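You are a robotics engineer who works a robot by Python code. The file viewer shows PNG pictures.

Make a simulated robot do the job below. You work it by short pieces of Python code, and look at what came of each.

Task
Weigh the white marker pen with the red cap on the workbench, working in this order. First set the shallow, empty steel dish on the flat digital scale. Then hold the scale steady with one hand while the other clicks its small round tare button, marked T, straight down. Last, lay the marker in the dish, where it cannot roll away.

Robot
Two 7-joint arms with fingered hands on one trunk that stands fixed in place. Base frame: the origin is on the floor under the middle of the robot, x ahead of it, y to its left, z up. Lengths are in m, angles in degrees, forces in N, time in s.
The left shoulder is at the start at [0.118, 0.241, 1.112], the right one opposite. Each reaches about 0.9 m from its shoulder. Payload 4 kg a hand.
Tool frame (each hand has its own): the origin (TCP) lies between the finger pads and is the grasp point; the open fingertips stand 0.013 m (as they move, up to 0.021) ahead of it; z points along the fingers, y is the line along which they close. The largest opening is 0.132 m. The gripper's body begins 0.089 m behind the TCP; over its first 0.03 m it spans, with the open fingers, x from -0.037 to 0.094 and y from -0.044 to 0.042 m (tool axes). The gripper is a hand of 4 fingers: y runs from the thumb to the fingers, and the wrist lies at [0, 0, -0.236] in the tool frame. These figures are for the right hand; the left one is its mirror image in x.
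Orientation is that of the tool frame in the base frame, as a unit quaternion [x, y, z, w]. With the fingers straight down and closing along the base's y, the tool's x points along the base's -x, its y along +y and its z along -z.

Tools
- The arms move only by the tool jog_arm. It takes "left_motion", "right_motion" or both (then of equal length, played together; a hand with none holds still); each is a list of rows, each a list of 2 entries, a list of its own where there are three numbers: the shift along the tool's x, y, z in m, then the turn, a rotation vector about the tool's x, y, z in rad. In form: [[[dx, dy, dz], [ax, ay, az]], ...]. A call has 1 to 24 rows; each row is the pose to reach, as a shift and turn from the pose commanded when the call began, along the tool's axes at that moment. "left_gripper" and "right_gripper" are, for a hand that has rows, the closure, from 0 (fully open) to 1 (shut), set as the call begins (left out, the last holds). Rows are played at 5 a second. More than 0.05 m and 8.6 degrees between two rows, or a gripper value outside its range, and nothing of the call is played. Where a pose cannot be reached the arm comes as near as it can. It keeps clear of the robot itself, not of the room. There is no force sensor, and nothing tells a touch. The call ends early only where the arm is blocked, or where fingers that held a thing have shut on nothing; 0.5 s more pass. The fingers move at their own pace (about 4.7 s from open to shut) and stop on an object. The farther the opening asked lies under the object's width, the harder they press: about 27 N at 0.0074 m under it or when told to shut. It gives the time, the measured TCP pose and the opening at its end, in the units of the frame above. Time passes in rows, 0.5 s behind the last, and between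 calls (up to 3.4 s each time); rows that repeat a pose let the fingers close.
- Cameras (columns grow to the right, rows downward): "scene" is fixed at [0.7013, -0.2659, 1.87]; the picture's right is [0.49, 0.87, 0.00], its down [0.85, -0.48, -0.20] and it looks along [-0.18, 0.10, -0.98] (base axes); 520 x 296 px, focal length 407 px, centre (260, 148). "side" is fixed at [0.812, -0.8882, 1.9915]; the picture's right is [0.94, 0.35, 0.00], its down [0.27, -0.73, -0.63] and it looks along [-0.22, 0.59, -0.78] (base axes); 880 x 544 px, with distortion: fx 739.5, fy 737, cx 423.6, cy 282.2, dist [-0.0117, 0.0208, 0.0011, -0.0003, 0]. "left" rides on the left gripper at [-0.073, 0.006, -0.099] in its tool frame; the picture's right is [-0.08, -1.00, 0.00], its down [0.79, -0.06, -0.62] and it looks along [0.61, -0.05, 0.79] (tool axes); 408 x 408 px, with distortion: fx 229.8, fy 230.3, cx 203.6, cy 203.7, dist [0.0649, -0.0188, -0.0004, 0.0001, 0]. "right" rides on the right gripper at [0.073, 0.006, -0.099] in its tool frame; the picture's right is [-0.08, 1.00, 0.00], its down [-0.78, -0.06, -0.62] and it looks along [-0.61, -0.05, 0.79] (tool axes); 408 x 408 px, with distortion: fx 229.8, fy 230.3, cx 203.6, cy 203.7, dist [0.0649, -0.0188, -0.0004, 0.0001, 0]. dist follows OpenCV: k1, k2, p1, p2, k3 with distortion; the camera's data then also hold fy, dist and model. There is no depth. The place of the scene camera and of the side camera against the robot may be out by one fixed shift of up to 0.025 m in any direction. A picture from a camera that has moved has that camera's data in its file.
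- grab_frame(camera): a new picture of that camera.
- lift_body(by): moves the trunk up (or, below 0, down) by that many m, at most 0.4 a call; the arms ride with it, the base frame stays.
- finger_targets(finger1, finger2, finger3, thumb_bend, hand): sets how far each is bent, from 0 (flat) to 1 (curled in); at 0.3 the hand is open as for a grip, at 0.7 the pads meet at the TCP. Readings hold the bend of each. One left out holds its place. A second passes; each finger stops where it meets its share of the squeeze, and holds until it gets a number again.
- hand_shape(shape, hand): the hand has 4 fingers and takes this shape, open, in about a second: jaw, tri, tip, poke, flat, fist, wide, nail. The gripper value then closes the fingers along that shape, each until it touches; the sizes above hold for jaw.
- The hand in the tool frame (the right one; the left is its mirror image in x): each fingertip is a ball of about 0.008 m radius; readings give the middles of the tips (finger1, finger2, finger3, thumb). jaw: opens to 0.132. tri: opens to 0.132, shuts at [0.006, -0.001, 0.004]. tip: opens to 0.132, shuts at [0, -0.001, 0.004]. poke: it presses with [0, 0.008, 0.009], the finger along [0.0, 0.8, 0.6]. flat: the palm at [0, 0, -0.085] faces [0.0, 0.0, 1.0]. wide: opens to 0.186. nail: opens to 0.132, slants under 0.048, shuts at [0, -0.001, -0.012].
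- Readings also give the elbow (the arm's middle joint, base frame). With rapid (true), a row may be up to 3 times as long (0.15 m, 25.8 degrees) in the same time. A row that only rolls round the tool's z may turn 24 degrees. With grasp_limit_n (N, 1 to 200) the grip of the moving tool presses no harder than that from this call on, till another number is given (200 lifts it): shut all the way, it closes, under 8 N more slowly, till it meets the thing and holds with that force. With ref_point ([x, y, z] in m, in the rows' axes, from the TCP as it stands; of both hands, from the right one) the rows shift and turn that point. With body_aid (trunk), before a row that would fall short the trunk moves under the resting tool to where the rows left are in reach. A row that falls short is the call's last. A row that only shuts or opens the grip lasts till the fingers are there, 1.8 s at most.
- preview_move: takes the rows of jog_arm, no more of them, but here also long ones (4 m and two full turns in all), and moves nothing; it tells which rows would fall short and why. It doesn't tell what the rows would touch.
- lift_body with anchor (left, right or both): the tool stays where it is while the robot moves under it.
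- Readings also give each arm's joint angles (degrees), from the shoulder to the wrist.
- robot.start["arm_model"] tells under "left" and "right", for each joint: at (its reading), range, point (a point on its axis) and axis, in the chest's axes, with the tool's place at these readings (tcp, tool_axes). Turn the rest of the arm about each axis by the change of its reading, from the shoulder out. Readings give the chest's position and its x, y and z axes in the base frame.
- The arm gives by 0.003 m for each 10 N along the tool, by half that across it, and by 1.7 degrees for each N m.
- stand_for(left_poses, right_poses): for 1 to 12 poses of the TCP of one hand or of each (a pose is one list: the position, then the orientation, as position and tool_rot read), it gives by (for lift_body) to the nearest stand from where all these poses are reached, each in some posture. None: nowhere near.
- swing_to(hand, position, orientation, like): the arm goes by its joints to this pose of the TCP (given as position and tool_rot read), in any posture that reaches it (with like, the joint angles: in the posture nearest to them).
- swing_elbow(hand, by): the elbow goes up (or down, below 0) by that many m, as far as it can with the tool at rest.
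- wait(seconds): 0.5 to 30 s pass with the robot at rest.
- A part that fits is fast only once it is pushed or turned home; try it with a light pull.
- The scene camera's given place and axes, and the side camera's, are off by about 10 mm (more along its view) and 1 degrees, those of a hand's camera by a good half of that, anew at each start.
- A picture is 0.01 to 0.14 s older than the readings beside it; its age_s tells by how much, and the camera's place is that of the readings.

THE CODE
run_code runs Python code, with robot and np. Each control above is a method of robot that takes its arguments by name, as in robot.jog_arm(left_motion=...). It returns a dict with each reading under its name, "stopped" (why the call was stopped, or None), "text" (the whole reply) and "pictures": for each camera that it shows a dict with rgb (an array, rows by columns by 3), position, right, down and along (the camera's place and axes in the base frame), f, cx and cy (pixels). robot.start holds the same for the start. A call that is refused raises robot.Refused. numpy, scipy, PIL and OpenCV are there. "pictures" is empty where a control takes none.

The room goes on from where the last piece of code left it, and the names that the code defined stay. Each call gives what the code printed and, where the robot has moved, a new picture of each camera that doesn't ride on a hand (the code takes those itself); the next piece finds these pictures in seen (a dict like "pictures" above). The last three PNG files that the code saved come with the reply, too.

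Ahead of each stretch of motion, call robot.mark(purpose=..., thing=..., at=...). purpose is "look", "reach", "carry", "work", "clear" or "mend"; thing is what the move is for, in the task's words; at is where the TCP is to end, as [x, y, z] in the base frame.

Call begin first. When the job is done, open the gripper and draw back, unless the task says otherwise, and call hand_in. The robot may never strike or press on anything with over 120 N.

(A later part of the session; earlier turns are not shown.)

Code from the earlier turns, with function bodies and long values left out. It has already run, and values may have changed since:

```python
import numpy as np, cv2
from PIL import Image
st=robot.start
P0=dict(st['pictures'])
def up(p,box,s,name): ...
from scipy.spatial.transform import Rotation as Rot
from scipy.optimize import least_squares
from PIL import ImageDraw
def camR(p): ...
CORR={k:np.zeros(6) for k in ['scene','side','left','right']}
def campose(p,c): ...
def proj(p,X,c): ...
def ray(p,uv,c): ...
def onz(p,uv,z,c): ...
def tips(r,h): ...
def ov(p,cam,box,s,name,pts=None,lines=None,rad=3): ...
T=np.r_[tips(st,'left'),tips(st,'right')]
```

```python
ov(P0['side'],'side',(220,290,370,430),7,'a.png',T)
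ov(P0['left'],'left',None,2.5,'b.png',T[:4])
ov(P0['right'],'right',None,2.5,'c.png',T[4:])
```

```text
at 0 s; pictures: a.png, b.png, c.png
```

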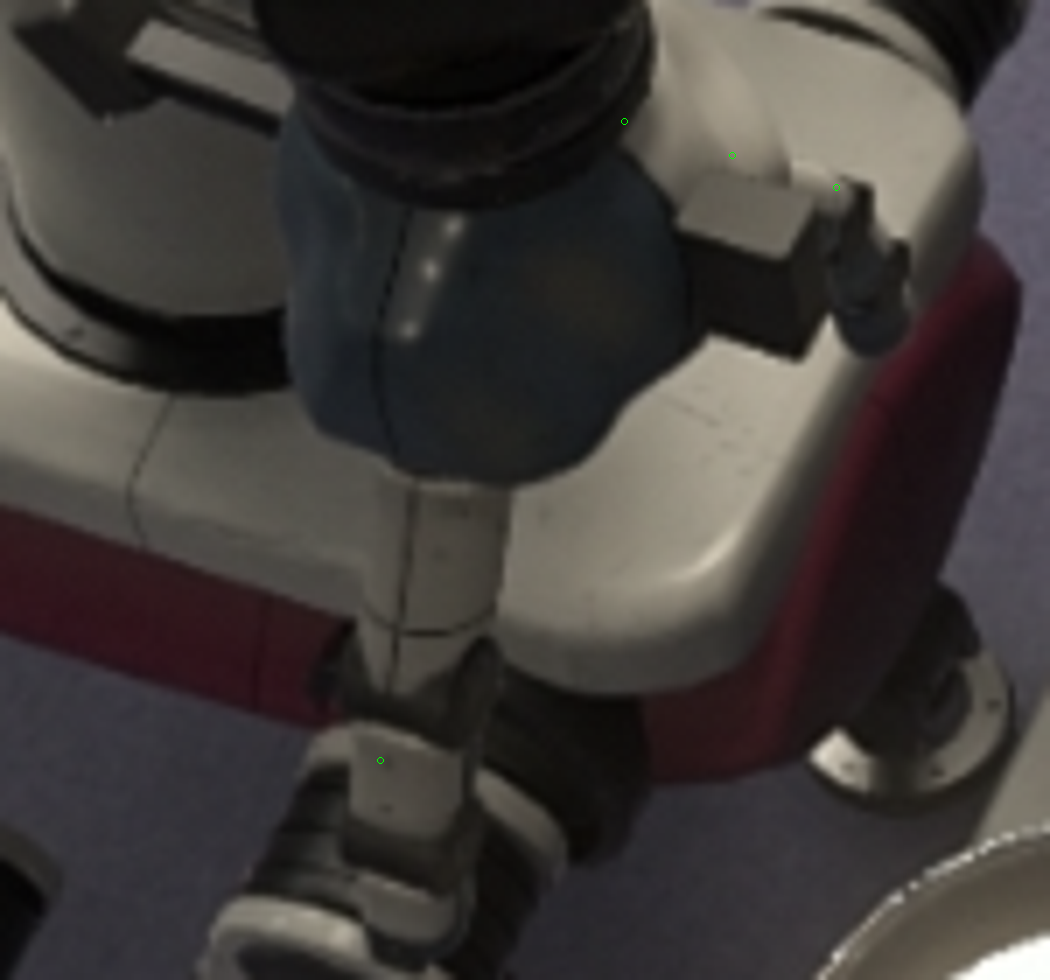

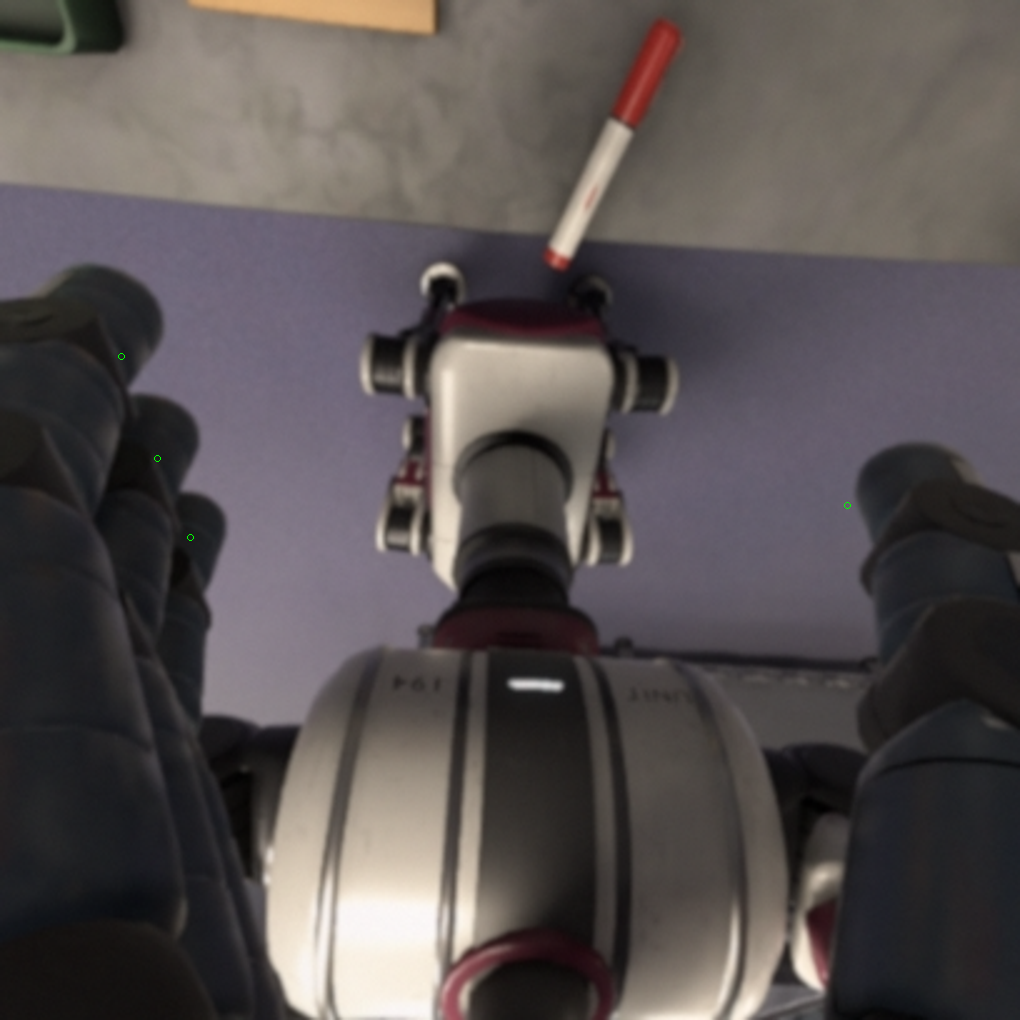

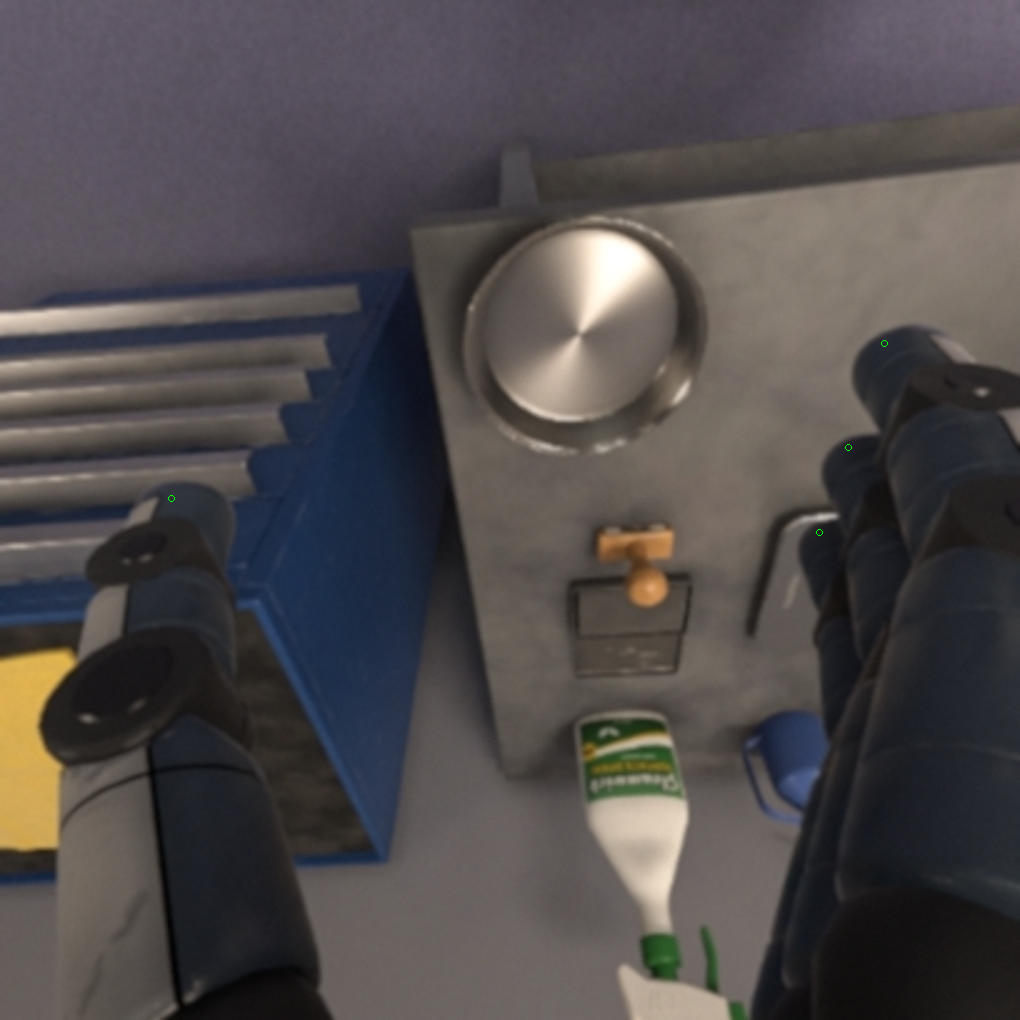

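```python
PIC={k+'0':(k,P0[k]) for k in P0}
OBS=[]  # (pic,name or xyz,uv,sigma)
def add(pic,org,s,d,sig=0.5):
    for n,uv in (d.items() if isinstance(d,dict) else d):
        OBS.append((pic,n,np.array(org)+np.array(uv)/s,sig))
TL=tips(st,'left');TR=tips(st,'right')
add('side0',(400,40),7,[(TL[0],(541,494)),(TL[1],(451,475)),(TL[2],(361,455)),(TL[3],(237,870))],1.0)
add('scene0',(290,0),7,[(TL[3],(118,532))],1.0)
add('scene0',(30,110),7,[(TR[0],(735,211)),(TR[1],(777,289)),(TR[2],(819,368)),(TR[3],(243,590))],1.0)
add('side0',(220,290),7,[(TR[2],(872,318)),(TR[3],(415,925))],1.3)
add('left0',(0,0),2.5,list(zip(TL,[(106,320),(157,438),(192,526),(905,492)])),4)
add('right0',(0,0),2.5,list(zip(TR,[(905,375),(862,475),(832,552),(188,527)])),4)
add('side0',(400,190),6,dict(mk_mid=(309,607),mk_end=(124,485),mk_cap=(432,686)),1)
add('scene0',(260,80),5,dict(mk_mid=(217,259),mk_end=(189,108),mk_cap=(231,354)),1)
add('left0',(60,0),5,dict(mk_mid=(945,247),mk_end=(821,508),mk_cap=(1043,45)),1)
add('side0',(400,190),6,dict(w1=(517,367),w2=(625,108),w3=(631,394),w4=(733,133),h1=(584,347),h2=(601,305),h3=(618,265),h4=(635,225)))
add('scene0',(260,80),5,dict(w1=(445,202),w2=(659,78),w3=(485,266),w4=(700,142),h1=(489,217),h2=(523,199),h3=(557,180),h4=(591,161),T=(420,611),d1=(472,645),d2=(540,757),d3=(497,783),d4=(429,669),b1=(772,533),b2=(887,480),b3=(808,604),b4=(925,556),s1=(578,440),s2=(606,481),t_s1=(567,449),t_s2=(595,488)))
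add('left0',(60,0),5,dict(w1=(570,68),w2=(78,12)),0.7)
add('side0',(490,290),6,dict(T=(378,178),d1=(465,172),d2=(660,223),d3=(645,287),d4=(449,233)))
add('side0',(300,380),6,dict(t_c=(86,738)));add('scene0',(110,160),6,dict(t_c=(80,266),dish=(374,284),ball=(697,662),i1=(888,692)))
add('right0',(150,60),5,dict(t_c=(73,160),dish=(410,370),ball=(545,872),i1=(632,858),i2=(392,868),i3=(606,1043),i4=(402,1052)),0.6)
add('side0',(470,420),6,dict(ball=(192,211),i1=(413,181),i2=(301,541),i3=(928,360),i4=(845,742)))
add('side0',(530,190),6,dict(b1=(427,426),b2=(483,299),b3=(527,459),b4=(588,333),s1=(127,487),s2=(203,499),t_s1=(120,534),t_s2=(193,546)))
add('left0',(0,0),1,dict(fl=(177,113),fr=(237,118)),1);add('scene0',(0,0),1,dict(fl=(274.6,91.6),fr=(214.3,122.7)),1);add('side0',(0,0),1,dict(fl=(350,391.2),fr=(302,483)),1.5)
EDGE=[('side0',np.array([400,190])+np.array([(398,0),(0,830)])/6),('scene0',np.array([260,80])+np.array([(0,238),(428,0)])/5),('left0',np.array([60,0])+np.array([(0,395),(1200,500)])/5),('right0',np.array([150,60])+np.array([(1000,58),(73,160)])/5)]
RIM=[('side0',np.array([300,380])+np.array([(470,163),(290,228),(195,360),(183,440),(215,555),(300,638),(450,680),(600,640),(735,495),(750,410),(705,280),(580,187)])/6),
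('scene0',np.array([110,160])+np.array([(163,320),(190,395),(260,455),(350,477),(460,440),(535,340),(550,240),(520,160),(450,103),(360,88),(235,140),(180,220)])/6),
('right0',np.array([150,60])+np.array([(440,131),(590,183),(665,340),(630,485),(470,600),(350,603),(250,555),(178,400),(190,315),(290,180)])/5)]
def tri(obs):
    A=np.zeros((3,3));b=np.zeros(3)
    for pic,uv in obs:
        cam,p=PIC[pic]; t,d=ray(p,uv,CORR[cam]); M=np.eye(3)-np.outer(d[0],d[0]);A+=M;b+=M@t
    return np.linalg.solve(A,b)
cams=['scene','side','left','right']
EXTRA=[]
def BA(verbose=True):
    global PT,G,SD
    names=sorted({o[1] for o in OBS if isinstance(o[1],str)})
    names=[n for n in names if sum(1 for o in OBS if isinstance(o[1],str) and o[1]==n)>1]
    X0=np.array([tri([(o[0],o[2]) for o in OBS if isinstance(o[1],str) and o[1]==n]) for n in names])
    idx={n:i for i,n in enumerate(names)}
    use=[o for o in OBS if not isinstance(o[1],str) or o[1] in idx]
    grp={}
    for o in use: grp.setdefault(o[0],[]).append(o)
    d=X0[idx['dish']];tc=X0[idx['t_c']]
    x0=np.r_[np.concatenate([CORR[c] for c in cams]),[tc[2],tc[0],0,tc[2]+.03,.075,0,0,0],X0.ravel()]
    def f(x,rep=False):
        C={c:x[6*i:6*i+6] for i,c in enumerate(cams)};g=x[24:32];X=x[32:].reshape(-1,3);r=[]
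        for pic,os in grp.items():
            cam,p=PIC[pic]
            e=proj(p,np.array([X[idx[o[1]]] if isinstance(o[1],str) else o[1] for o in os]),C[cam])-np.array([o[2] for o in os])
            r.append((e/np.array([o[3] for o in os])[:,None]).ravel())
            if rep:
                for o,ee in zip(os,e):
                    if np.abs(ee).max()>1.8*o[3]: print(' res',pic,o[1],ee.round(1))
        for pic,uv in EDGE:
            cam,p=PIC[pic];q=onz(p,uv,g[0],C[cam]);r.append((q[:,0]-g[1]-g[2]*q[:,1])/0.0015)
        for pic,uv in RIM:
            cam,p=PIC[pic];q=onz(p,uv,g[3],C[cam]);r.append((np.linalg.norm(q[:,:2]-X[idx['dish']][:2],axis=1)-g[4])/0.0015)
        r.append([(X[idx[n]][2]-g[0])/0.001 for n in names if n.startswith('t_')])
        r.append([(X[idx['dish']][2]-g[0]-0.002)/0.002])
        r.append([(X[idx[a]][2]-X[idx[b]][2])/0.0005 for a,b in [('d1','d2'),('d1','d3'),('d1','d4'),('w1','w2'),('w1','w3'),('w1','w4'),('w1','h1'),('w1','h2'),('w1','h3'),('w1','h4'),('i1','i2'),('i3','i4')]])
        for fn in EXTRA: r.append(np.atleast_1d(fn({n:X[i] for n,i in idx.items()},g,C)))
        for c in cams:
            if c in('scene','side'):
                r.append((C[c][:3]-camR(P0[c]).T@g[5:8])/np.array([.012,.012,.018]));r.append(C[c][3:]/np.radians(.8))
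            else: r.append(C[c][:3]/.005);r.append(C[c][3:]/np.radians(.5))
        r.append(g[5:8]/.012)
        return np.concatenate(r)
    s=least_squares(f,x0,loss='soft_l1',f_scale=2,x_scale=0.01)
    x=s.x
    for i,c in enumerate(cams): CORR[c]=x[6*i:6*i+6]
    G=x[24:32];PT={n:x[32:].reshape(-1,3)[i] for n,i in idx.items()}
    sd=np.sqrt(np.diag(np.linalg.inv(s.jac.T@s.jac)));SD={n:sd[32:].reshape(-1,3)[i] for n,i in idx.items()}
    f(x,True);print('cost',s.cost,len(s.fun)-len(x))
    for c in cams: print(c,(CORR[c][:3]*1000).round(1),np.degrees(CORR[c][3:]).round(2))
    print('table z, edge x, slope, rim z, rim r',G.round(4),sd[24:29].round(4))
    if verbose:
        for n in names: print(n,PT[n].round(4),SD[n].round(4))
np.set_printoptions(suppress=True,linewidth=160)
BA()
```

```text
res right0 dish [-0.3 -1.6]
cost 36.35925376890471 144
scene [  8.4 -12.   -6.1] [0.45 0.52 0.32]
side [  3.7 -12.3   2.6] [ 0.79 -0.55  0.55]
left [-4.6  1.7  9.4] [-0.65 -0.17 -0.03]
right [-3.2 -5.8 -1.2] [-0.34 -0.2   0.12]
table z, edge x, slope, rim z, rim r [ 0.8808  0.4695 -0.0016  0.9222  0.075  -0.0019  0.0082  0.0042] [0.0031 0.002  0.0034 0.0025 0.0004]
T [ 0.7346 -0.0338  0.8984] [0.002  0.0024 0.0042]
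b1 [0.7878 0.1313 0.9067] [0.0021 0.0035 0.0048]
b2 [0.7939 0.1946 0.9058] [0.0022 0.004  0.0051]
b3 [0.8222 0.1251 0.9107] [0.0022 0.0034 0.0047]
b4 [0.8308 0.1863 0.9112] [0.0023 0.004  0.0051]
ball [ 0.7286 -0.3499  0.9429] [0.0017 0.0012 0.0028]
d1 [ 0.7597 -0.0209  0.897 ] [0.002  0.0021 0.0033]
d2 [ 0.8201 -0.0205  0.8971] [0.0021 0.0021 0.0033]
d3 [ 0.8206 -0.0452  0.897 ] [0.0021 0.002  0.0033]
d4 [ 0.76   -0.0451  0.897 ] [0.002  0.002  0.0033]
dish [ 0.5385 -0.3971  0.8873] [0.0015 0.0011 0.0038]
fl [0.1504 0.1609 0.0098] [0.0099 0.0093 0.0251]
fr [ 0.1503 -0.1691  0.0248] [0.0086 0.006  0.0204]
h1 [0.5866 0.1001 0.9021] [0.0019 0.0025 0.0035]
h2 [0.5867 0.1201 0.9021] [0.0019 0.0026 0.0035]
h3 [0.5868 0.14   0.9021] [0.002  0.0027 0.0035]
h4 [0.5869 0.1602 0.9021] [0.002  0.0027 0.0035]
i1 [ 0.7779 -0.2961  0.8914] [0.002  0.0014 0.0033]
i2 [ 0.7771 -0.404   0.8913] [0.0022 0.0015 0.0033]
i3 [ 0.9194 -0.2961  0.8874] [0.0025 0.0019 0.0041]
i4 [ 0.9193 -0.4047  0.8874] [0.0026 0.0017 0.0041]
mk_cap [ 0.5818 -0.0452  0.8914] [0.0019 0.0019 0.0037]
mk_end [0.4607 0.0005 0.8915] [0.0023 0.0022 0.0044]
mk_mid [ 0.5355 -0.0275  0.8911] [0.002 0.002 0.004]
s1 [0.7027 0.0765 0.9025] [0.002  0.003  0.0045]
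s2 [0.7269 0.0758 0.907 ] [0.002  0.0031 0.0045]
t_c [ 0.4706 -0.4987  0.8805] [0.0018 0.0015 0.003 ]
t_s1 [0.7036 0.0759 0.8806] [0.0021 0.0025 0.0032]
t_s2 [0.7271 0.0779 0.8809] [0.0021 0.0025 0.0032]
w1 [0.5683 0.0845 0.9021] [0.0018 0.0021 0.0034]
w2 [0.5676 0.214  0.902 ] [0.002  0.0029 0.0035]
w3 [0.6071 0.085  0.9021] [0.0019 0.0025 0.0035]
w4 [0.6062 0.2137 0.9021] [0.0021 0.003  0.0035]
at 0 s; pictures: none, as the robot has not moved
```

```python
def W(pic,org,s,uv,z):
    cam,p=PIC[pic]; return onz(p,np.array(org)+np.array(uv)/s,z,CORR[cam])
print(W('side0',(490,290),6,[(283,160),(128,615),(175,695),(620,833),(710,800),(830,295),(790,232),(365,116)],0.897).round(4))
print(W('scene0',(260,80),5,[(385,556),(72,747),(56,795),(205,1058),(260,1068),(590,864),(598,818),(445,565)],0.897).round(4))
q=W('side0',(300,380),6,[(480,254),(239,470),(709,460),(310,320),(650,330)],0.884);print(q,np.linalg.norm(q[:,:2]-PT['dish'][:2],axis=1))
q=W('right0',(150,60),5,[(430,156),(605,330),(380,543),(220,380)],0.884);print(q,np.linalg.norm(q[:,:2]-PT['dish'][:2],axis=1))
print(W('left0',(60,0),5,[(808,535),(1043,45),(800,492),(846,514),(920,238),(968,262),(925,228),(980,250),(1005,55),(1062,85)],0.891).round(4))
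up(P0['right'],(280,180,360,270),10,'a.png')
```

```text
[[ 0.7055 -0.0358  0.897 ]
 [ 0.7062 -0.209   0.897 ]
 [ 0.726  -0.2296  0.897 ]
 [ 0.8529 -0.2295  0.897 ]
 [ 0.8741 -0.2109  0.897 ]
 [ 0.8734 -0.029   0.897 ]
 [ 0.8576 -0.0098  0.897 ]
 [ 0.725  -0.0105  0.897 ]]
[[ 0.7035 -0.034   0.897 ]
 [ 0.7061 -0.211   0.897 ]
 [ 0.7214 -0.2287  0.897 ]
 [ 0.8574 -0.2288  0.897 ]
 [ 0.8738 -0.2092  0.897 ]
 [ 0.8737 -0.0276  0.897 ]
 [ 0.858  -0.0127  0.897 ]
 [ 0.7216 -0.0112  0.897 ]]
[[ 0.51323415 -0.33333386  0.884     ]
 [ 0.47710396 -0.41705055  0.884     ]
 [ 0.59623424 -0.37015157  0.884     ]
 [ 0.47668046 -0.36877047  0.884     ]
 [ 0.56684298 -0.33901578  0.884     ]] [0.06856062 0.06453782 0.06372875 0.06796946 0.06462346]
[[ 0.47752905 -0.39023429  0.884     ]
 [ 0.53488976 -0.33231004  0.884     ]
 [ 0.60816829 -0.40769661  0.884     ]
 [ 0.54063508 -0.46081276  0.884     ]] [0.06132821 0.06486856 0.0704983  0.06376989]
[[ 0.4515  0.0034  0.891 ]
 [ 0.582  -0.0451  0.891 ]
 [ 0.4651  0.0079  0.891 ]
 [ 0.4592 -0.0089  0.891 ]
 [ 0.5374 -0.0196  0.891 ]
 [ 0.5325 -0.0353  0.891 ]
 [ 0.5399 -0.0206  0.891 ]
 [ 0.5357 -0.0383  0.891 ]
 [ 0.5793 -0.0351  0.891 ]
 [ 0.5742 -0.0526  0.891 ]]
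at 0 s; pictures: a.png
```

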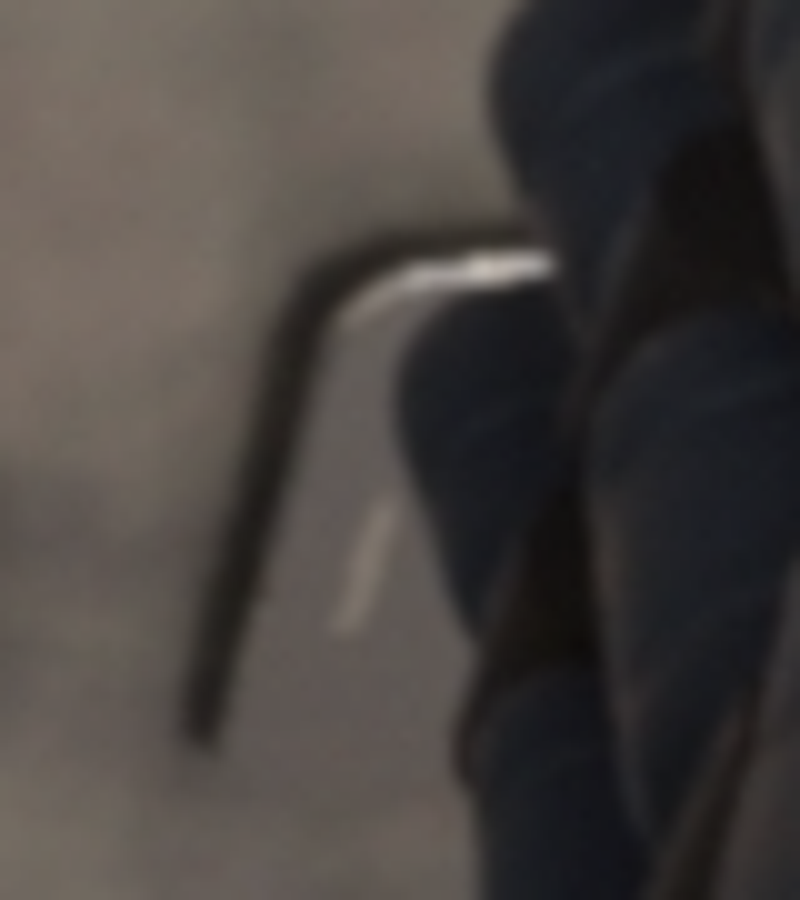

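```python
R0=Rot.from_quat([0,1,0,0])
def ori(yaw=0,tilt=0,tdir=0):
    # yaw about base z; fingers lean by tilt toward heading tdir
    a=np.radians(tdir);ax=np.array([np.sin(a),-np.cos(a),0])
    return Rot.from_rotvec(ax*np.radians(tilt))*Rot.from_euler('z',yaw,degrees=True)*R0
def pose(p,R): return [float(v) for v in list(p)+list(R.as_quat())]
print(ori(0,15,0).as_matrix().round(2))
for nm,kw in dict(
 r_dish=dict(right_poses=[pose([.5385,-.397,.90],ori())]),
 r_scale_down=dict(right_poses=[pose([.79,-.135,.92],ori())]),
 r_scale_down_all=dict(right_poses=[pose([.79,-.135,.92],ori()),pose([.79,-.135,1.0],ori()),pose([.5385,-.397,.90],ori())]),
 r_scale_8=dict(right_poses=[pose([.79,-.135,.92],ori(0,8)),pose([.79,-.135,1.0],ori(0,8))]),
 r_scale_15=dict(right_poses=[pose([.79,-.135,.92],ori(0,15))]),
 r_hold=dict(right_poses=[pose([.79,-.205,.885],ori(-90))]),
 l_scale=dict(left_poses=[pose([.79,-.135,.91],ori(-20))]),
 l_T=dict(left_poses=[pose([.735,-.034,.91],ori(0))]),
 ).items():
    print(nm,robot.stand_for(**kw)['text'])
```

```text
[[-0.97  0.    0.26]
 [ 0.    1.    0.  ]
 [-0.26  0.   -0.97]]
r_dish by: 0.0
r_scale_down by: -0.1
r_scale_down_all by: None
r_scale_8 by: -0.1
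r_scale_15 by: -0.1
r_hold by: -0.1
l_scale by: None
l_T by: -0.1
at 0 s; pictures: scene, side
```

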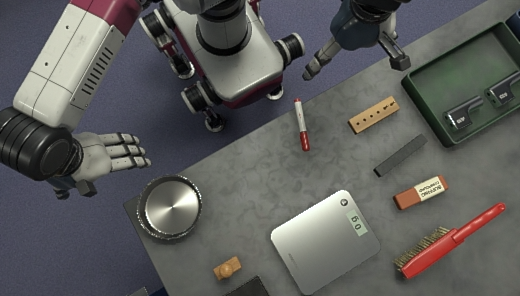

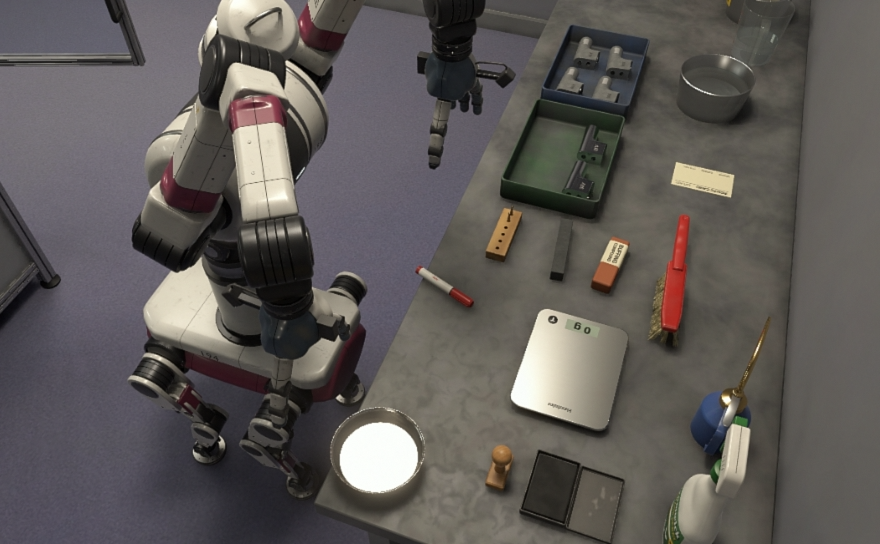

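```python
from scipy.spatial.transform import Slerp
CMD={h:(np.array(st[h+'_position']),Rot.from_quat(st[h+'_tool_rot'])) for h in ['left','right']}
def rel(h,poses):
    p0,Rc=CMD[h]
    return [[[float(v) for v in Rc.inv().apply(np.array(p)-p0)],[float(v) for v in (Rc.inv()*R).as_rotvec()]] for p,R in poses]
def prev(h,poses):
    r=robot.preview_move(**{h+'_motion':rel(h,poses)});print(r['text']);return r
prev('right',[([.5385,-.397,.98],ori(0,12)),([.5385,-.397,.90],ori(0,12)),([.5385,-.397,.97],ori(0,12)),([.79,-.135,.97],ori(0,12)),([.79,-.135,.92],ori(0,12))])
prev('right',[([.5385,-.397,.98],ori(0,0)),([.5385,-.397,.90],ori(0,0)),([.5385,-.397,.97],ori(0,0)),([.79,-.135,.97],ori(0,0)),([.79,-.135,.92],ori(0,0))])
prev('right',[([.47,-.397,.98],ori(-90,16)),([.47,-.397,.90],ori(-90,16)),([.47,-.397,.97],ori(-90,16)),([.72,-.135,.97],ori(-90,16)),([.72,-.135,.92],ori(-90,16))])
prev('left',[([.735,-.034,1.0],ori(0,0)),([.735,-.034,.91],ori(0,0))])
prev('left',[([.735,-.034,1.0],ori(0,30,-60)),([.735,-.034,.91],ori(0,30,-60))])
for x in [.80,.82,.84,.86,.88]:
    print(x,robot.stand_for(right_poses=[pose([x,-.24,.9],ori())])['text'],robot.stand_for(right_poses=[pose([x,-.24,.8],ori())])['text'])
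for x in [.70,.72,.74,.76,.78]:
    print(x,robot.stand_for(right_poses=[pose([x,-.24,.9],ori())])['text'])
```

```text
every row is in reach
right fingertips at the last pose, as now bent (base frame): [[0.769, -0.06, 0.911], [0.791, -0.06, 0.916], [0.814, -0.06, 0.921], [0.791, -0.209, 0.917]]
right hand would fall short: row 4, 5 (row 4: the arm is stretched; short by 0.027 m and 0.0 degrees; the last pose is in reach with the trunk moved by -0.05 m; with body_aid the robot looks for a place from which the rows are in reach)
right fingertips at the last pose, as now bent (base frame): [[0.767, -0.06, 0.916], [0.79, -0.06, 0.916], [0.813, -0.06, 0.916], [0.79, -0.209, 0.917]]
right hand would fall short: row 4, 5 (row 4: the arm would meet the robot's body; short by 0.282 m and 0.0 degrees; another posture of the arm reaches the last pose; with body_aid the robot looks for a place from which the rows are in reach)
right fingertips at the last pose, as now bent (base frame): [[0.793, -0.111, 0.936], [0.793, -0.134, 0.936], [0.793, -0.157, 0.936], [0.649, -0.134, 0.896]]
left hand would fall short: row 1, 2 (row 1: the arm would meet the robot's body; short by 0.054 m and 0.0 degrees; the last pose is in reach with the trunk moved by -0.05 m; with body_aid the robot looks for a place from which the rows are in reach)
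left fingertips at the last pose, as now bent (base frame): [[0.758, 0.04, 0.905], [0.735, 0.04, 0.905], [0.712, 0.04, 0.905], [0.735, -0.11, 0.906]]
every row is in reach
left fingertips at the last pose, as now bent (base frame): [[0.762, 0.032, 0.879], [0.74, 0.03, 0.873], [0.718, 0.029, 0.868], [0.731, -0.104, 0.939]]
0.8 by: -0.1 by: -0.1
0.82 by: None by: -0.1
0.84 by: None by: None
0.86 by: None by: None
0.88 by: None by: None
0.7 by: -0.1
0.72 by: -0.1
0.74 by: -0.1
0.76 by: -0.1
0.78 by: -0.1
at 0 s; pictures: scene, side
```

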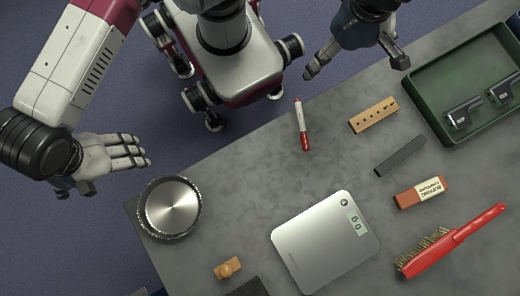

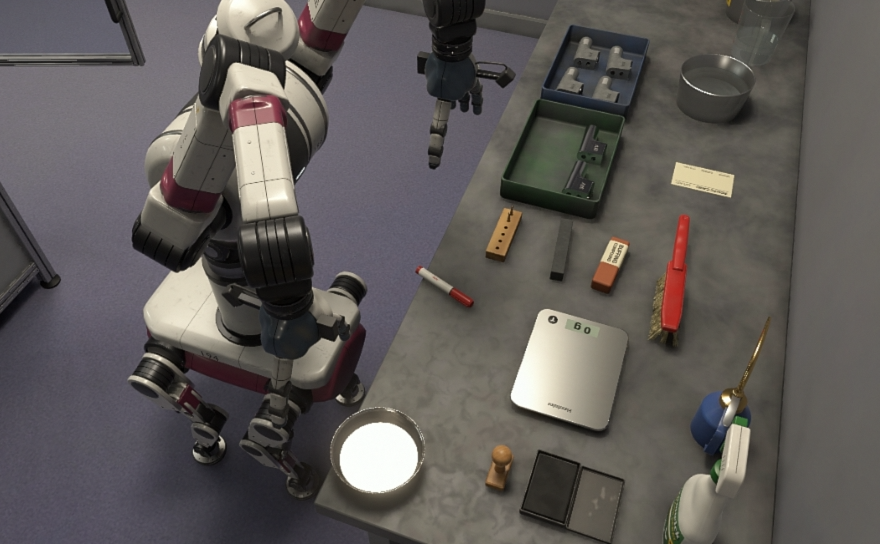

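```python
def ontool(pic,r,h,uv,x):
    cam,p=PIC[pic];t,d=ray(p,uv,CORR[cam]);R=Rot.from_quat(r[h+'_tool_rot']).inv();t=R.apply(t-np.array(r[h+'_position']));d=R.apply(d)
    return t+d*((x-t[0])/d[:,0])[:,None]
print('thumb',ontool('right0',st,'right',np.array([(140,552),(120,685)])/2.5,0.010).round(4),ontool('right0',st,'right',np.array([(188,527)])/2.5,0.0).round(4))
print('f1',ontool('right0',st,'right',np.array([(972,385),(1040,515)])/2.5,0.032).round(4))
for a,b in zip([(305,425),(268,620),(248,780),(237,870)],[(335,295),(228,410),(155,492),(118,532)]):
    X=tri([('side0',np.array([400,40])+np.array(a)/7),('scene0',np.array([290,0])+np.array(b)/7)])
    print(R0.inv().apply(X-np.array(st['left_position'])).round(4))
print(ontool('scene0',st,'right',np.array([30,110])+np.array([(540,295),(668,282),(755,285),(777,289)])/7,0).round(4))
```

```text
thumb [[ 0.01   -0.0708 -0.0177]
 [ 0.01   -0.0585 -0.0471]] [[ 0.     -0.0748  0.0017]]
f1 [[ 0.032   0.0693 -0.0173]
 [ 0.032   0.0588 -0.047 ]]
[-0.0033 -0.0394 -0.0902]
[-0.0022 -0.059  -0.0517]
[-0.0015 -0.0721 -0.0168]
[-0.0004 -0.0783  0.0046]
[[ 0.      0.0399 -0.0772]
 [ 0.      0.0601 -0.0432]
 [ 0.      0.0726 -0.0096]
 [ 0.      0.0752  0.0018]]
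at 0 s; pictures: none, as the robot has not moved
```

```python
def hd(a): a=np.radians(a); return np.array([np.cos(a),np.sin(a),0])
D=np.array([.5385,-.397,0]);S=np.array([.79,-.138,0])
rp=[pose(D-.07*hd(45)+[0,0,.91],ori(-45,14,45)),pose(D-.07*hd(45)+[0,0,.98],ori(-45,14,45)),pose(S-.07*hd(45)+[0,0,.98],ori(-45,14,45)),pose(S-.07*hd(45)+[0,0,.93],ori(-45,14,45)),pose([.72,-.21,.91],ori(-45,25,45))]
mk=[pose([.517,-.021,.90],ori(-20)),pose([.517,-.021,.98],ori(-20)),pose([.79,-.138,.98],ori(-45,10,45)),pose([.79,-.138,.92],ori(-45,10,45))]
lp=[pose([.735,-.034,.91],ori(0)),pose([.735,-.034,.97],ori(0))]
print(robot.stand_for(right_poses=rp)['text'])
print(robot.stand_for(right_poses=rp+mk)['text'])
print(robot.stand_for(right_poses=rp+mk,left_poses=lp)['text'])
print(robot.stand_for(right_poses=rp,left_poses=lp+[pose([.517,-.021,.90],ori(-20)),pose([.79,-.138,.98],ori(30,20,-60))])['text'])
```

```text
by: -0.1
by: -0.1
by: None
by: None
at 0 s; pictures: scene, side
```

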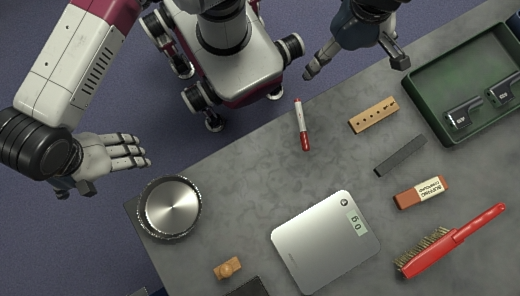

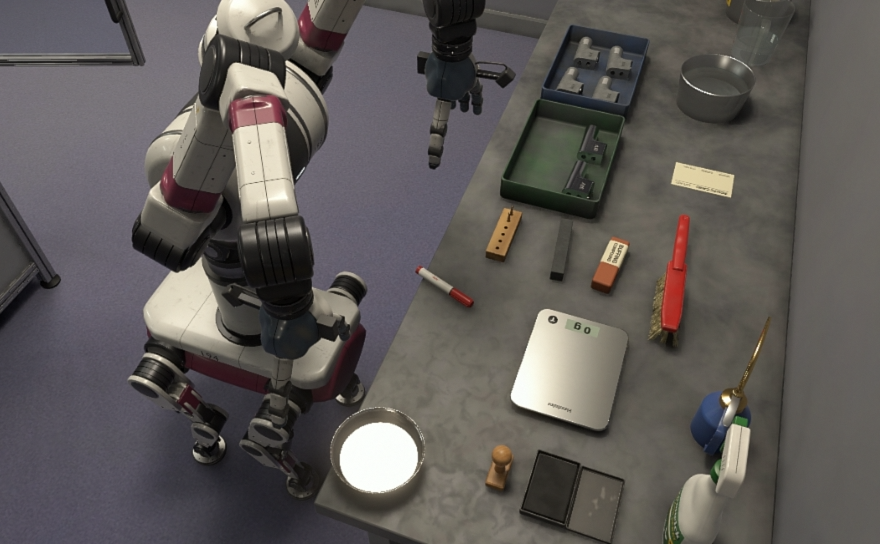

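```python
print(robot.stand_for(right_poses=rp+mk,left_poses=[pose([.735,-.034,.91],ori(0,12,-50)),pose([.735,-.034,.97],ori(0,12,-50))])['text'])
robot.mark(purpose='reach',thing='steel dish',at=[0.466,-0.435,1.066])
r=robot.lift_body(by=-0.1);print(r['text'])
RD={}
def snap(tag,cs=cams):
    for c in cs:
        g=robot.grab_frame(camera=c);PIC[c+tag]=(c,g['pictures'][c])
    RD[tag]=r
snap('1')
up(PIC['right1'][1],None,2.5,'a.png');up(PIC['left1'][1],None,2.5,'b.png')
```

```text
by: -0.1
clock: 1.2
left_position: [0.5033, 0.0332, 1.1747]
left_tool_rot: [-0.001, 1.0, -0.001, 0.004]
left_opening: 0.1319
left_shape: jaw
left_bend: [0.3, 0.3, 0.3, 0.3]
left_fingertips: [[-0.0222, 0.0748, 0.0057], [0.0004, 0.0748, 0.0051], [0.0227, 0.0739, 0.0051], [0.0, -0.0758, 0.0034]]
left_joint angles: [169.6, 15.6, 76.4, 82.6, -38.7, -100.0, 155.4]
left_elbow: [0.3557, 0.3056, 1.3289]
right_position: [0.497, -0.4345, 1.0725]
right_tool_rot: [0.0, 0.998, 0.0, -0.057]
right_opening: 0.1318
right_shape: jaw
right_bend: [0.3, 0.3, 0.3, 0.3]
right_fingertips: [[0.0234, 0.0733, 0.005], [-0.0001, 0.0739, 0.006], [-0.0232, 0.0733, 0.0052], [-0.0002, -0.075, 0.0037]]
right_joint angles: [169.5, -17.6, -63.0, 96.3, 33.3, -85.9, -151.7]
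right_elbow: [0.3632, -0.1634, 1.3232]
right hand out of reach, approached as far as the arm can: row 1 (row 1: the arm would meet the robot's body; short by 0.048 m and 0.0 degrees)
trunk travel left (down, up): [-0.076, 0.275]
chest position: [0.1369, -0.0007, 1.0661]
chest axes: [[0.9091, 0.0, -0.4165], [0.0, 1.0, 0.0001], [0.4165, -0.0001, 0.9091]]
the right hand was carried 0.031 m aside
at 1 s; pictures: scene, side, a.png, b.png
```

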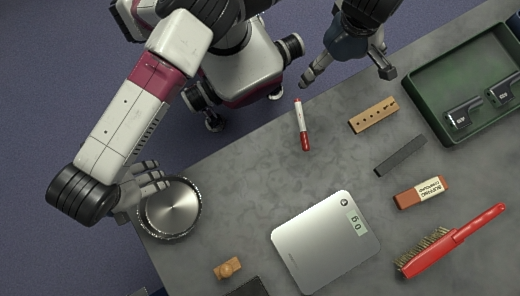

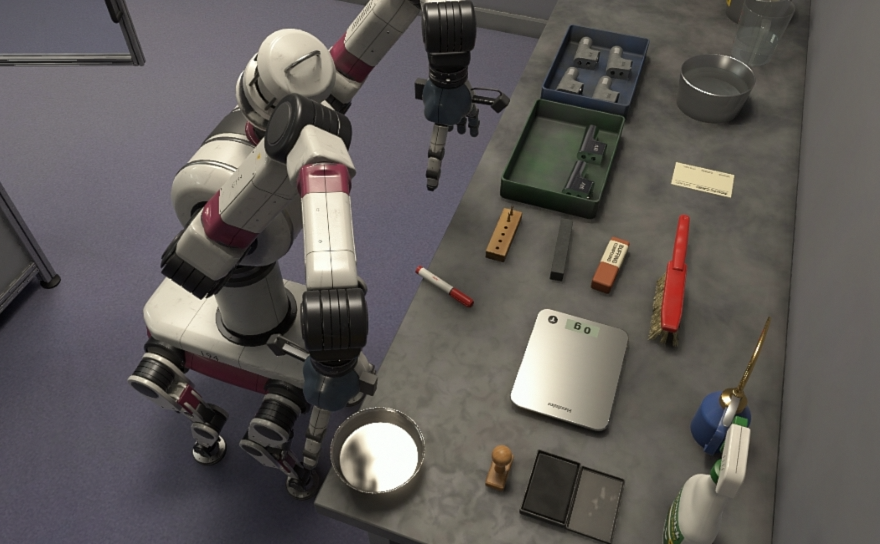

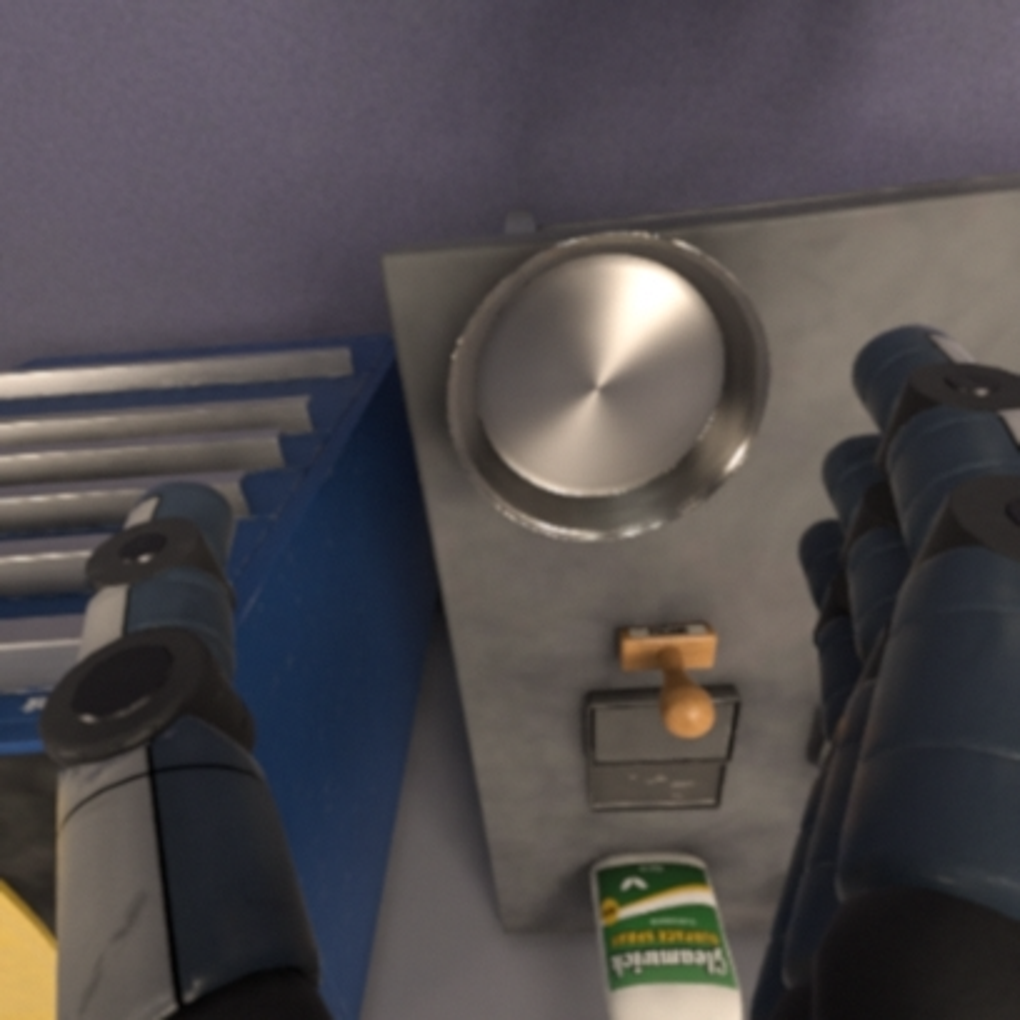

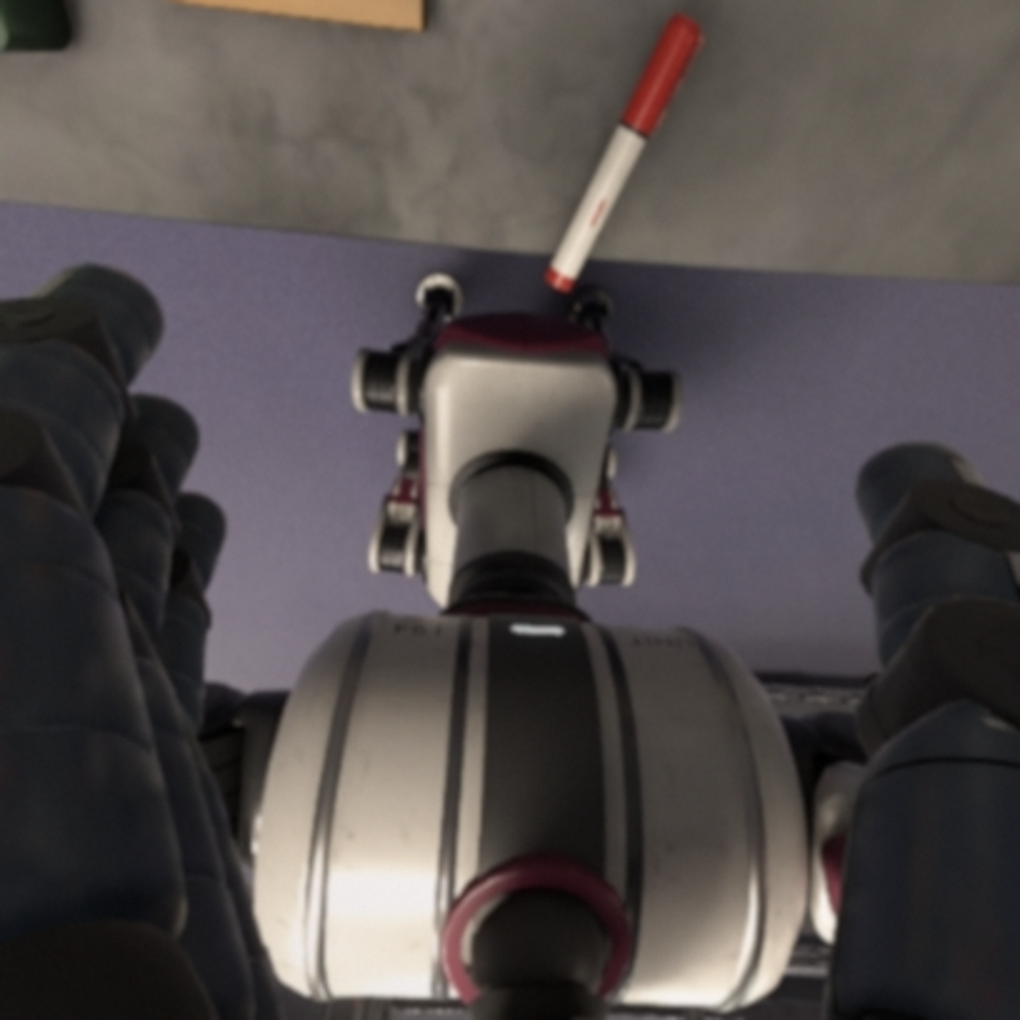

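```python
def sync(r):
    for h in ['left','right']: CMD[h]=(np.array(r[h+'_position']),Rot.from_quat(r[h+'_tool_rot']))
g=robot.grab_frame(camera='scene');print(g['text'])
sync(r)
print(robot.preview_move(right_motion=[[[0,0,0],[0,0,0]]],left_motion=[[[0,0,0],[0,0,0]]])['text']);print(tips(r,'left').round(4),tips(r,'right').round(4))
AM=st['arm_model']
def FK(h,q,rr):
    m=AM[h];M=np.eye(4);pts=[]
    for i in range(7):
        p=np.array(m['point'][i]);a=np.array(m['axis'][i]);a=a/np.linalg.norm(a)
        pts.append(M[:3,:3]@p+M[:3,3])
        Rr=Rot.from_rotvec(a*np.radians(q[i]-m['at'][i])).as_matrix();E=np.eye(4);E[:3,:3]=Rr;E[:3,3]=p-Rr@p;M=M@E
    C=np.array(rr['chest axes']).T;c=np.array(rr['chest position'])
    return c+C@(M[:3,:3]@np.array(m['tcp'])+M[:3,3]),C@M[:3,:3]@np.array(m['tool_axes']).T,c+np.array(pts)@C.T
print(FK('right',r['right_joint angles'],r))
for yaw in [0,-30,-45]:
    h_=90+yaw;o=ori(yaw,14,h_);a=D-.07*hd(h_);o2=ori(-45,14,45);b=S-.07*hd(45)
    prev('right',[(a+[0,0,.96],o),(a+[0,0,.905],o),(a+[0,0,.96],o),(b+[0,0,.97],o2),(b+[0,0,.925],o2)])
up(PIC['right1'][1],(140,70,340,340),4,'a.png')
```

```text
taken
every row is in reach
left fingertips at the last pose, as now bent (base frame): [[0.529, 0.107, 1.166], [0.506, 0.107, 1.166], [0.483, 0.107, 1.166], [0.506, -0.043, 1.167]]
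right fingertips at the last pose, as now bent (base frame): [[0.476, -0.361, 1.068], [0.499, -0.361, 1.065], [0.521, -0.361, 1.062], [0.499, -0.51, 1.066]]
[[ 0.5254  0.108   1.169 ]
 [ 0.5028  0.108   1.1694]
 [ 0.4805  0.107   1.1693]
 [ 0.5035 -0.0426  1.1715]] [[ 0.4732 -0.3612  1.0702]
 [ 0.4964 -0.3606  1.0665]
 [ 0.5195 -0.3612  1.0647]
 [ 0.4968 -0.5095  1.0688]]
(array([ 0.4974831 , -0.43529716,  1.07276249]), array([[-0.99350616, -0.00150474, -0.11362459],
       [-0.00160554,  0.99999771,  0.00139017],
       [ 0.11362226,  0.00157919, -0.99350629]]), array([[ 0.155082  , -0.1709    ,  1.05775298],
       [ 0.155082  , -0.2419    ,  1.05774588],
       [ 0.21156596, -0.21078751,  1.13795653],
       [ 0.35933092, -0.16398267,  1.32407152],
       [ 0.42455305, -0.24664175,  1.33476645],
       [ 0.52428996, -0.4356494 ,  1.30752688],
       [ 0.51804316, -0.43556743,  1.25291064]]))
right hand would fall short: row 4 (row 4: the arm would meet the robot's body; short by 0.171 m and 22.0 degrees; another posture of the arm reaches the last pose; with body_aid the robot looks for a place from which the rows are in reach)
right fingertips at the last pose, as now bent (base frame): [[0.777, -0.12, 0.933], [0.793, -0.136, 0.933], [0.809, -0.152, 0.933], [0.69, -0.238, 0.899]]
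right hand would fall short: row 4 (row 4: the arm would meet the robot's body; short by 0.236 m and 9.0 degrees; another posture of the arm reaches the last pose; with body_aid the robot looks for a place from which the rows are in reach)
right fingertips at the last pose, as now bent (base frame): [[0.777, -0.12, 0.933], [0.793, -0.136, 0.933], [0.809, -0.152, 0.933], [0.69, -0.238, 0.899]]
right hand would fall short: row 4, 5 (row 4: the arm would meet the robot's body; short by 0.292 m and 0.0 degrees; another posture of the arm reaches the last pose; with body_aid the robot looks for a place from which the rows are in reach)
right fingertips at the last pose, as now bent (base frame): [[0.777, -0.12, 0.933], [0.793, -0.136, 0.933], [0.809, -0.152, 0.933], [0.69, -0.238, 0.899]]
at 1 s; pictures: scene, side, a.png
```

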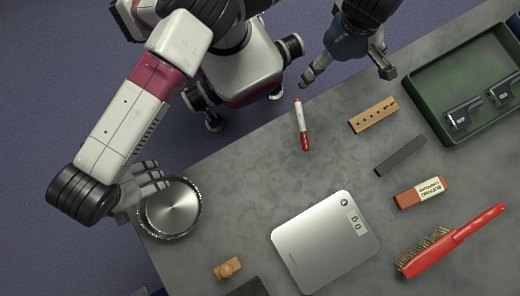

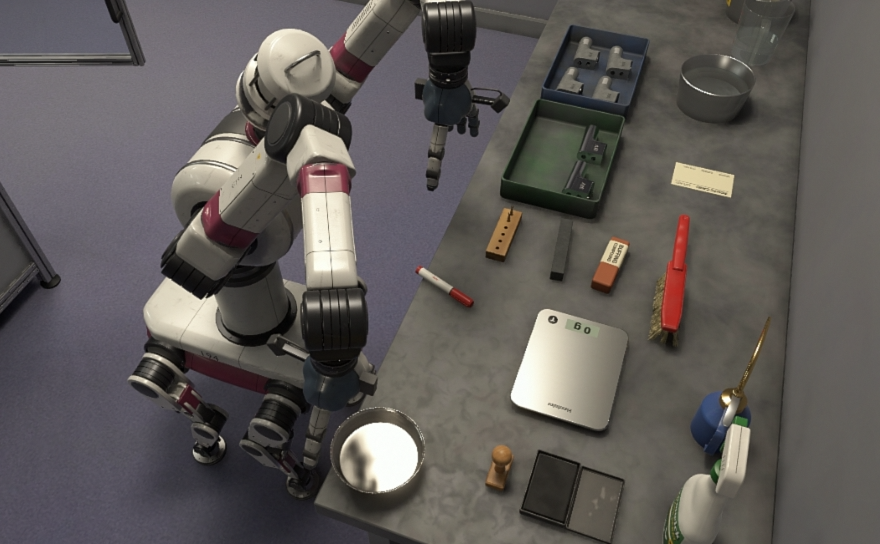

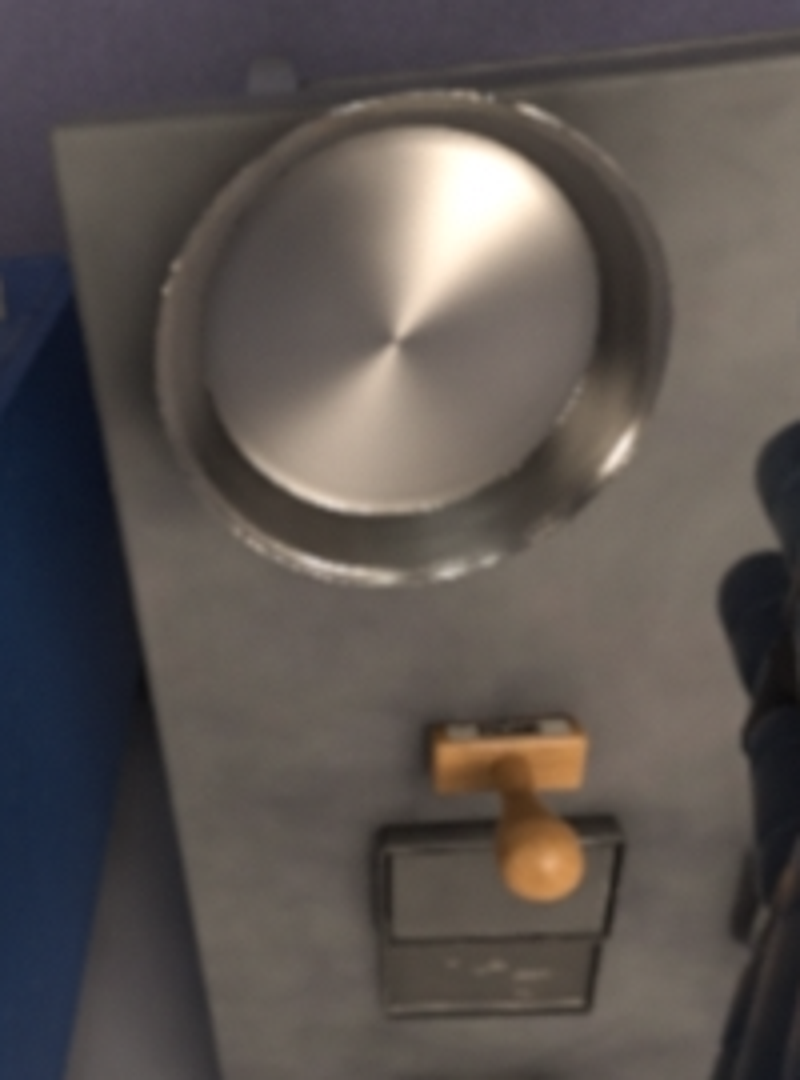

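```python
add('right1',(140,70),4,dict(t_c=(53,127),dish=(396,341),ball=(541,858),i1=(623,830),i2=(381,840),i3=(596,1008),i4=(384,1010)),0.6)
RIM.append(('right1',np.array([140,70])+np.array([(440,91),(560,125),(672,300),(635,450),(470,572),(360,581),(245,540),(156,380),(170,275),(290,135)])/4))
add('left1',(0,0),2.5,dict(mk_mid=(635,132),mk_end=(563,274),mk_cap=(692,20),w1=(422,29),w2=(172,2),fl=(439,294)),0.8)
BA(False)
for n in ['dish','T','mk_mid']: print(n,PT[n].round(4))
def IK(h,p,R,q0,rr,j2=None):
    lo,hi=np.array(AM[h]['range']).T
    def f(q):
        t,M,_=FK(h,q,rr)
        e=[(t-p)*1000,Rot.from_matrix(M@R.as_matrix().T).as_rotvec()*300,(q-q0)*0.002]
        if j2 is not None: e.append([(q[1]-j2)*0.1])
        return np.concatenate(e)
    s=least_squares(f,np.clip(q0,lo+.1,hi-.1),bounds=(lo,hi));return s.x,np.linalg.norm(s.fun[:6])
og=ori(-45,14,45);D=np.r_[PT['dish'][:2],0]
pg=D-.07*hd(45)+[0,0,.905]
pre=pg-og.apply([0,0,.095])
q0=np.array(r['right_joint angles'])
for j2 in [10,20,30,40,50,60]:
    q,e=IK('right',pre,og,q0,r,j2);pts=FK('right',q,r)[2]
    path=np.array([FK('right',q0+(q-q0)*s,r)[0] for s in np.linspace(0,1,7)])
    print(j2,q.round(0),round(e,2),pts[3].round(3),path[3].round(3),path[:,2].min().round(3))
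print(pre)
```

```text
res left0 w2 [1.6 1.1]
 res right1 i3 [-1.1  0. ]
 res left1 w2 [-9.8 -1.2]
cost 70.37516946808205 180
scene [11.3 -7.9 -5.6] [0.77 0.3  0.33]
side [ 10.6 -13.    0.1] [ 0.73 -0.92  0.74]
left [-4.4  1.2  8.9] [-0.99 -0.32 -0.13]
right [-3.5 -4.3 -1.9] [ 0.27 -0.21  0.11]
table z, edge x, slope, rim z, rim r [ 0.8772  0.4665 -0.0025  0.9192  0.0753  0.0019  0.0091  0.0046] [0.0026 0.0016 0.0033 0.002  0.0004]
dish [ 0.5365 -0.3974  0.8869]
T [ 0.7329 -0.0329  0.8941]
mk_mid [ 0.5332 -0.0271  0.8885]
10 [ 170.  -10.  -67.  113.   51.  -75. -129.] 0.05 [ 0.36  -0.212  1.333] [ 0.486 -0.45   1.033] 0.997
20 [ 170.  -10.  -67.  113.   51.  -75. -129.] 0.07 [ 0.36  -0.212  1.333] [ 0.486 -0.45   1.033] 0.997
30 [ 170.  -10.  -67.  113.   51.  -75. -129.] 0.09 [ 0.36  -0.212  1.333] [ 0.486 -0.45   1.033] 0.997
40 [ 170.  -10.  -67.  113.   51.  -75. -129.] 0.12 [ 0.36  -0.212  1.333] [ 0.486 -0.45   1.033] 0.997
50 [ 170.  -10.  -67.  113.   51.  -75. -129.] 0.14 [ 0.36  -0.212  1.333] [ 0.486 -0.45   1.033] 0.997
60 [ 170.  -10.  -67.  113.   51.  -75. -129.] 0.16 [ 0.36  -0.212  1.333] [ 0.486 -0.45   1.033] 0.997
[ 0.47078789 -0.46310476  0.99717809]
at 1 s; pictures: none, as the robot has not moved
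```

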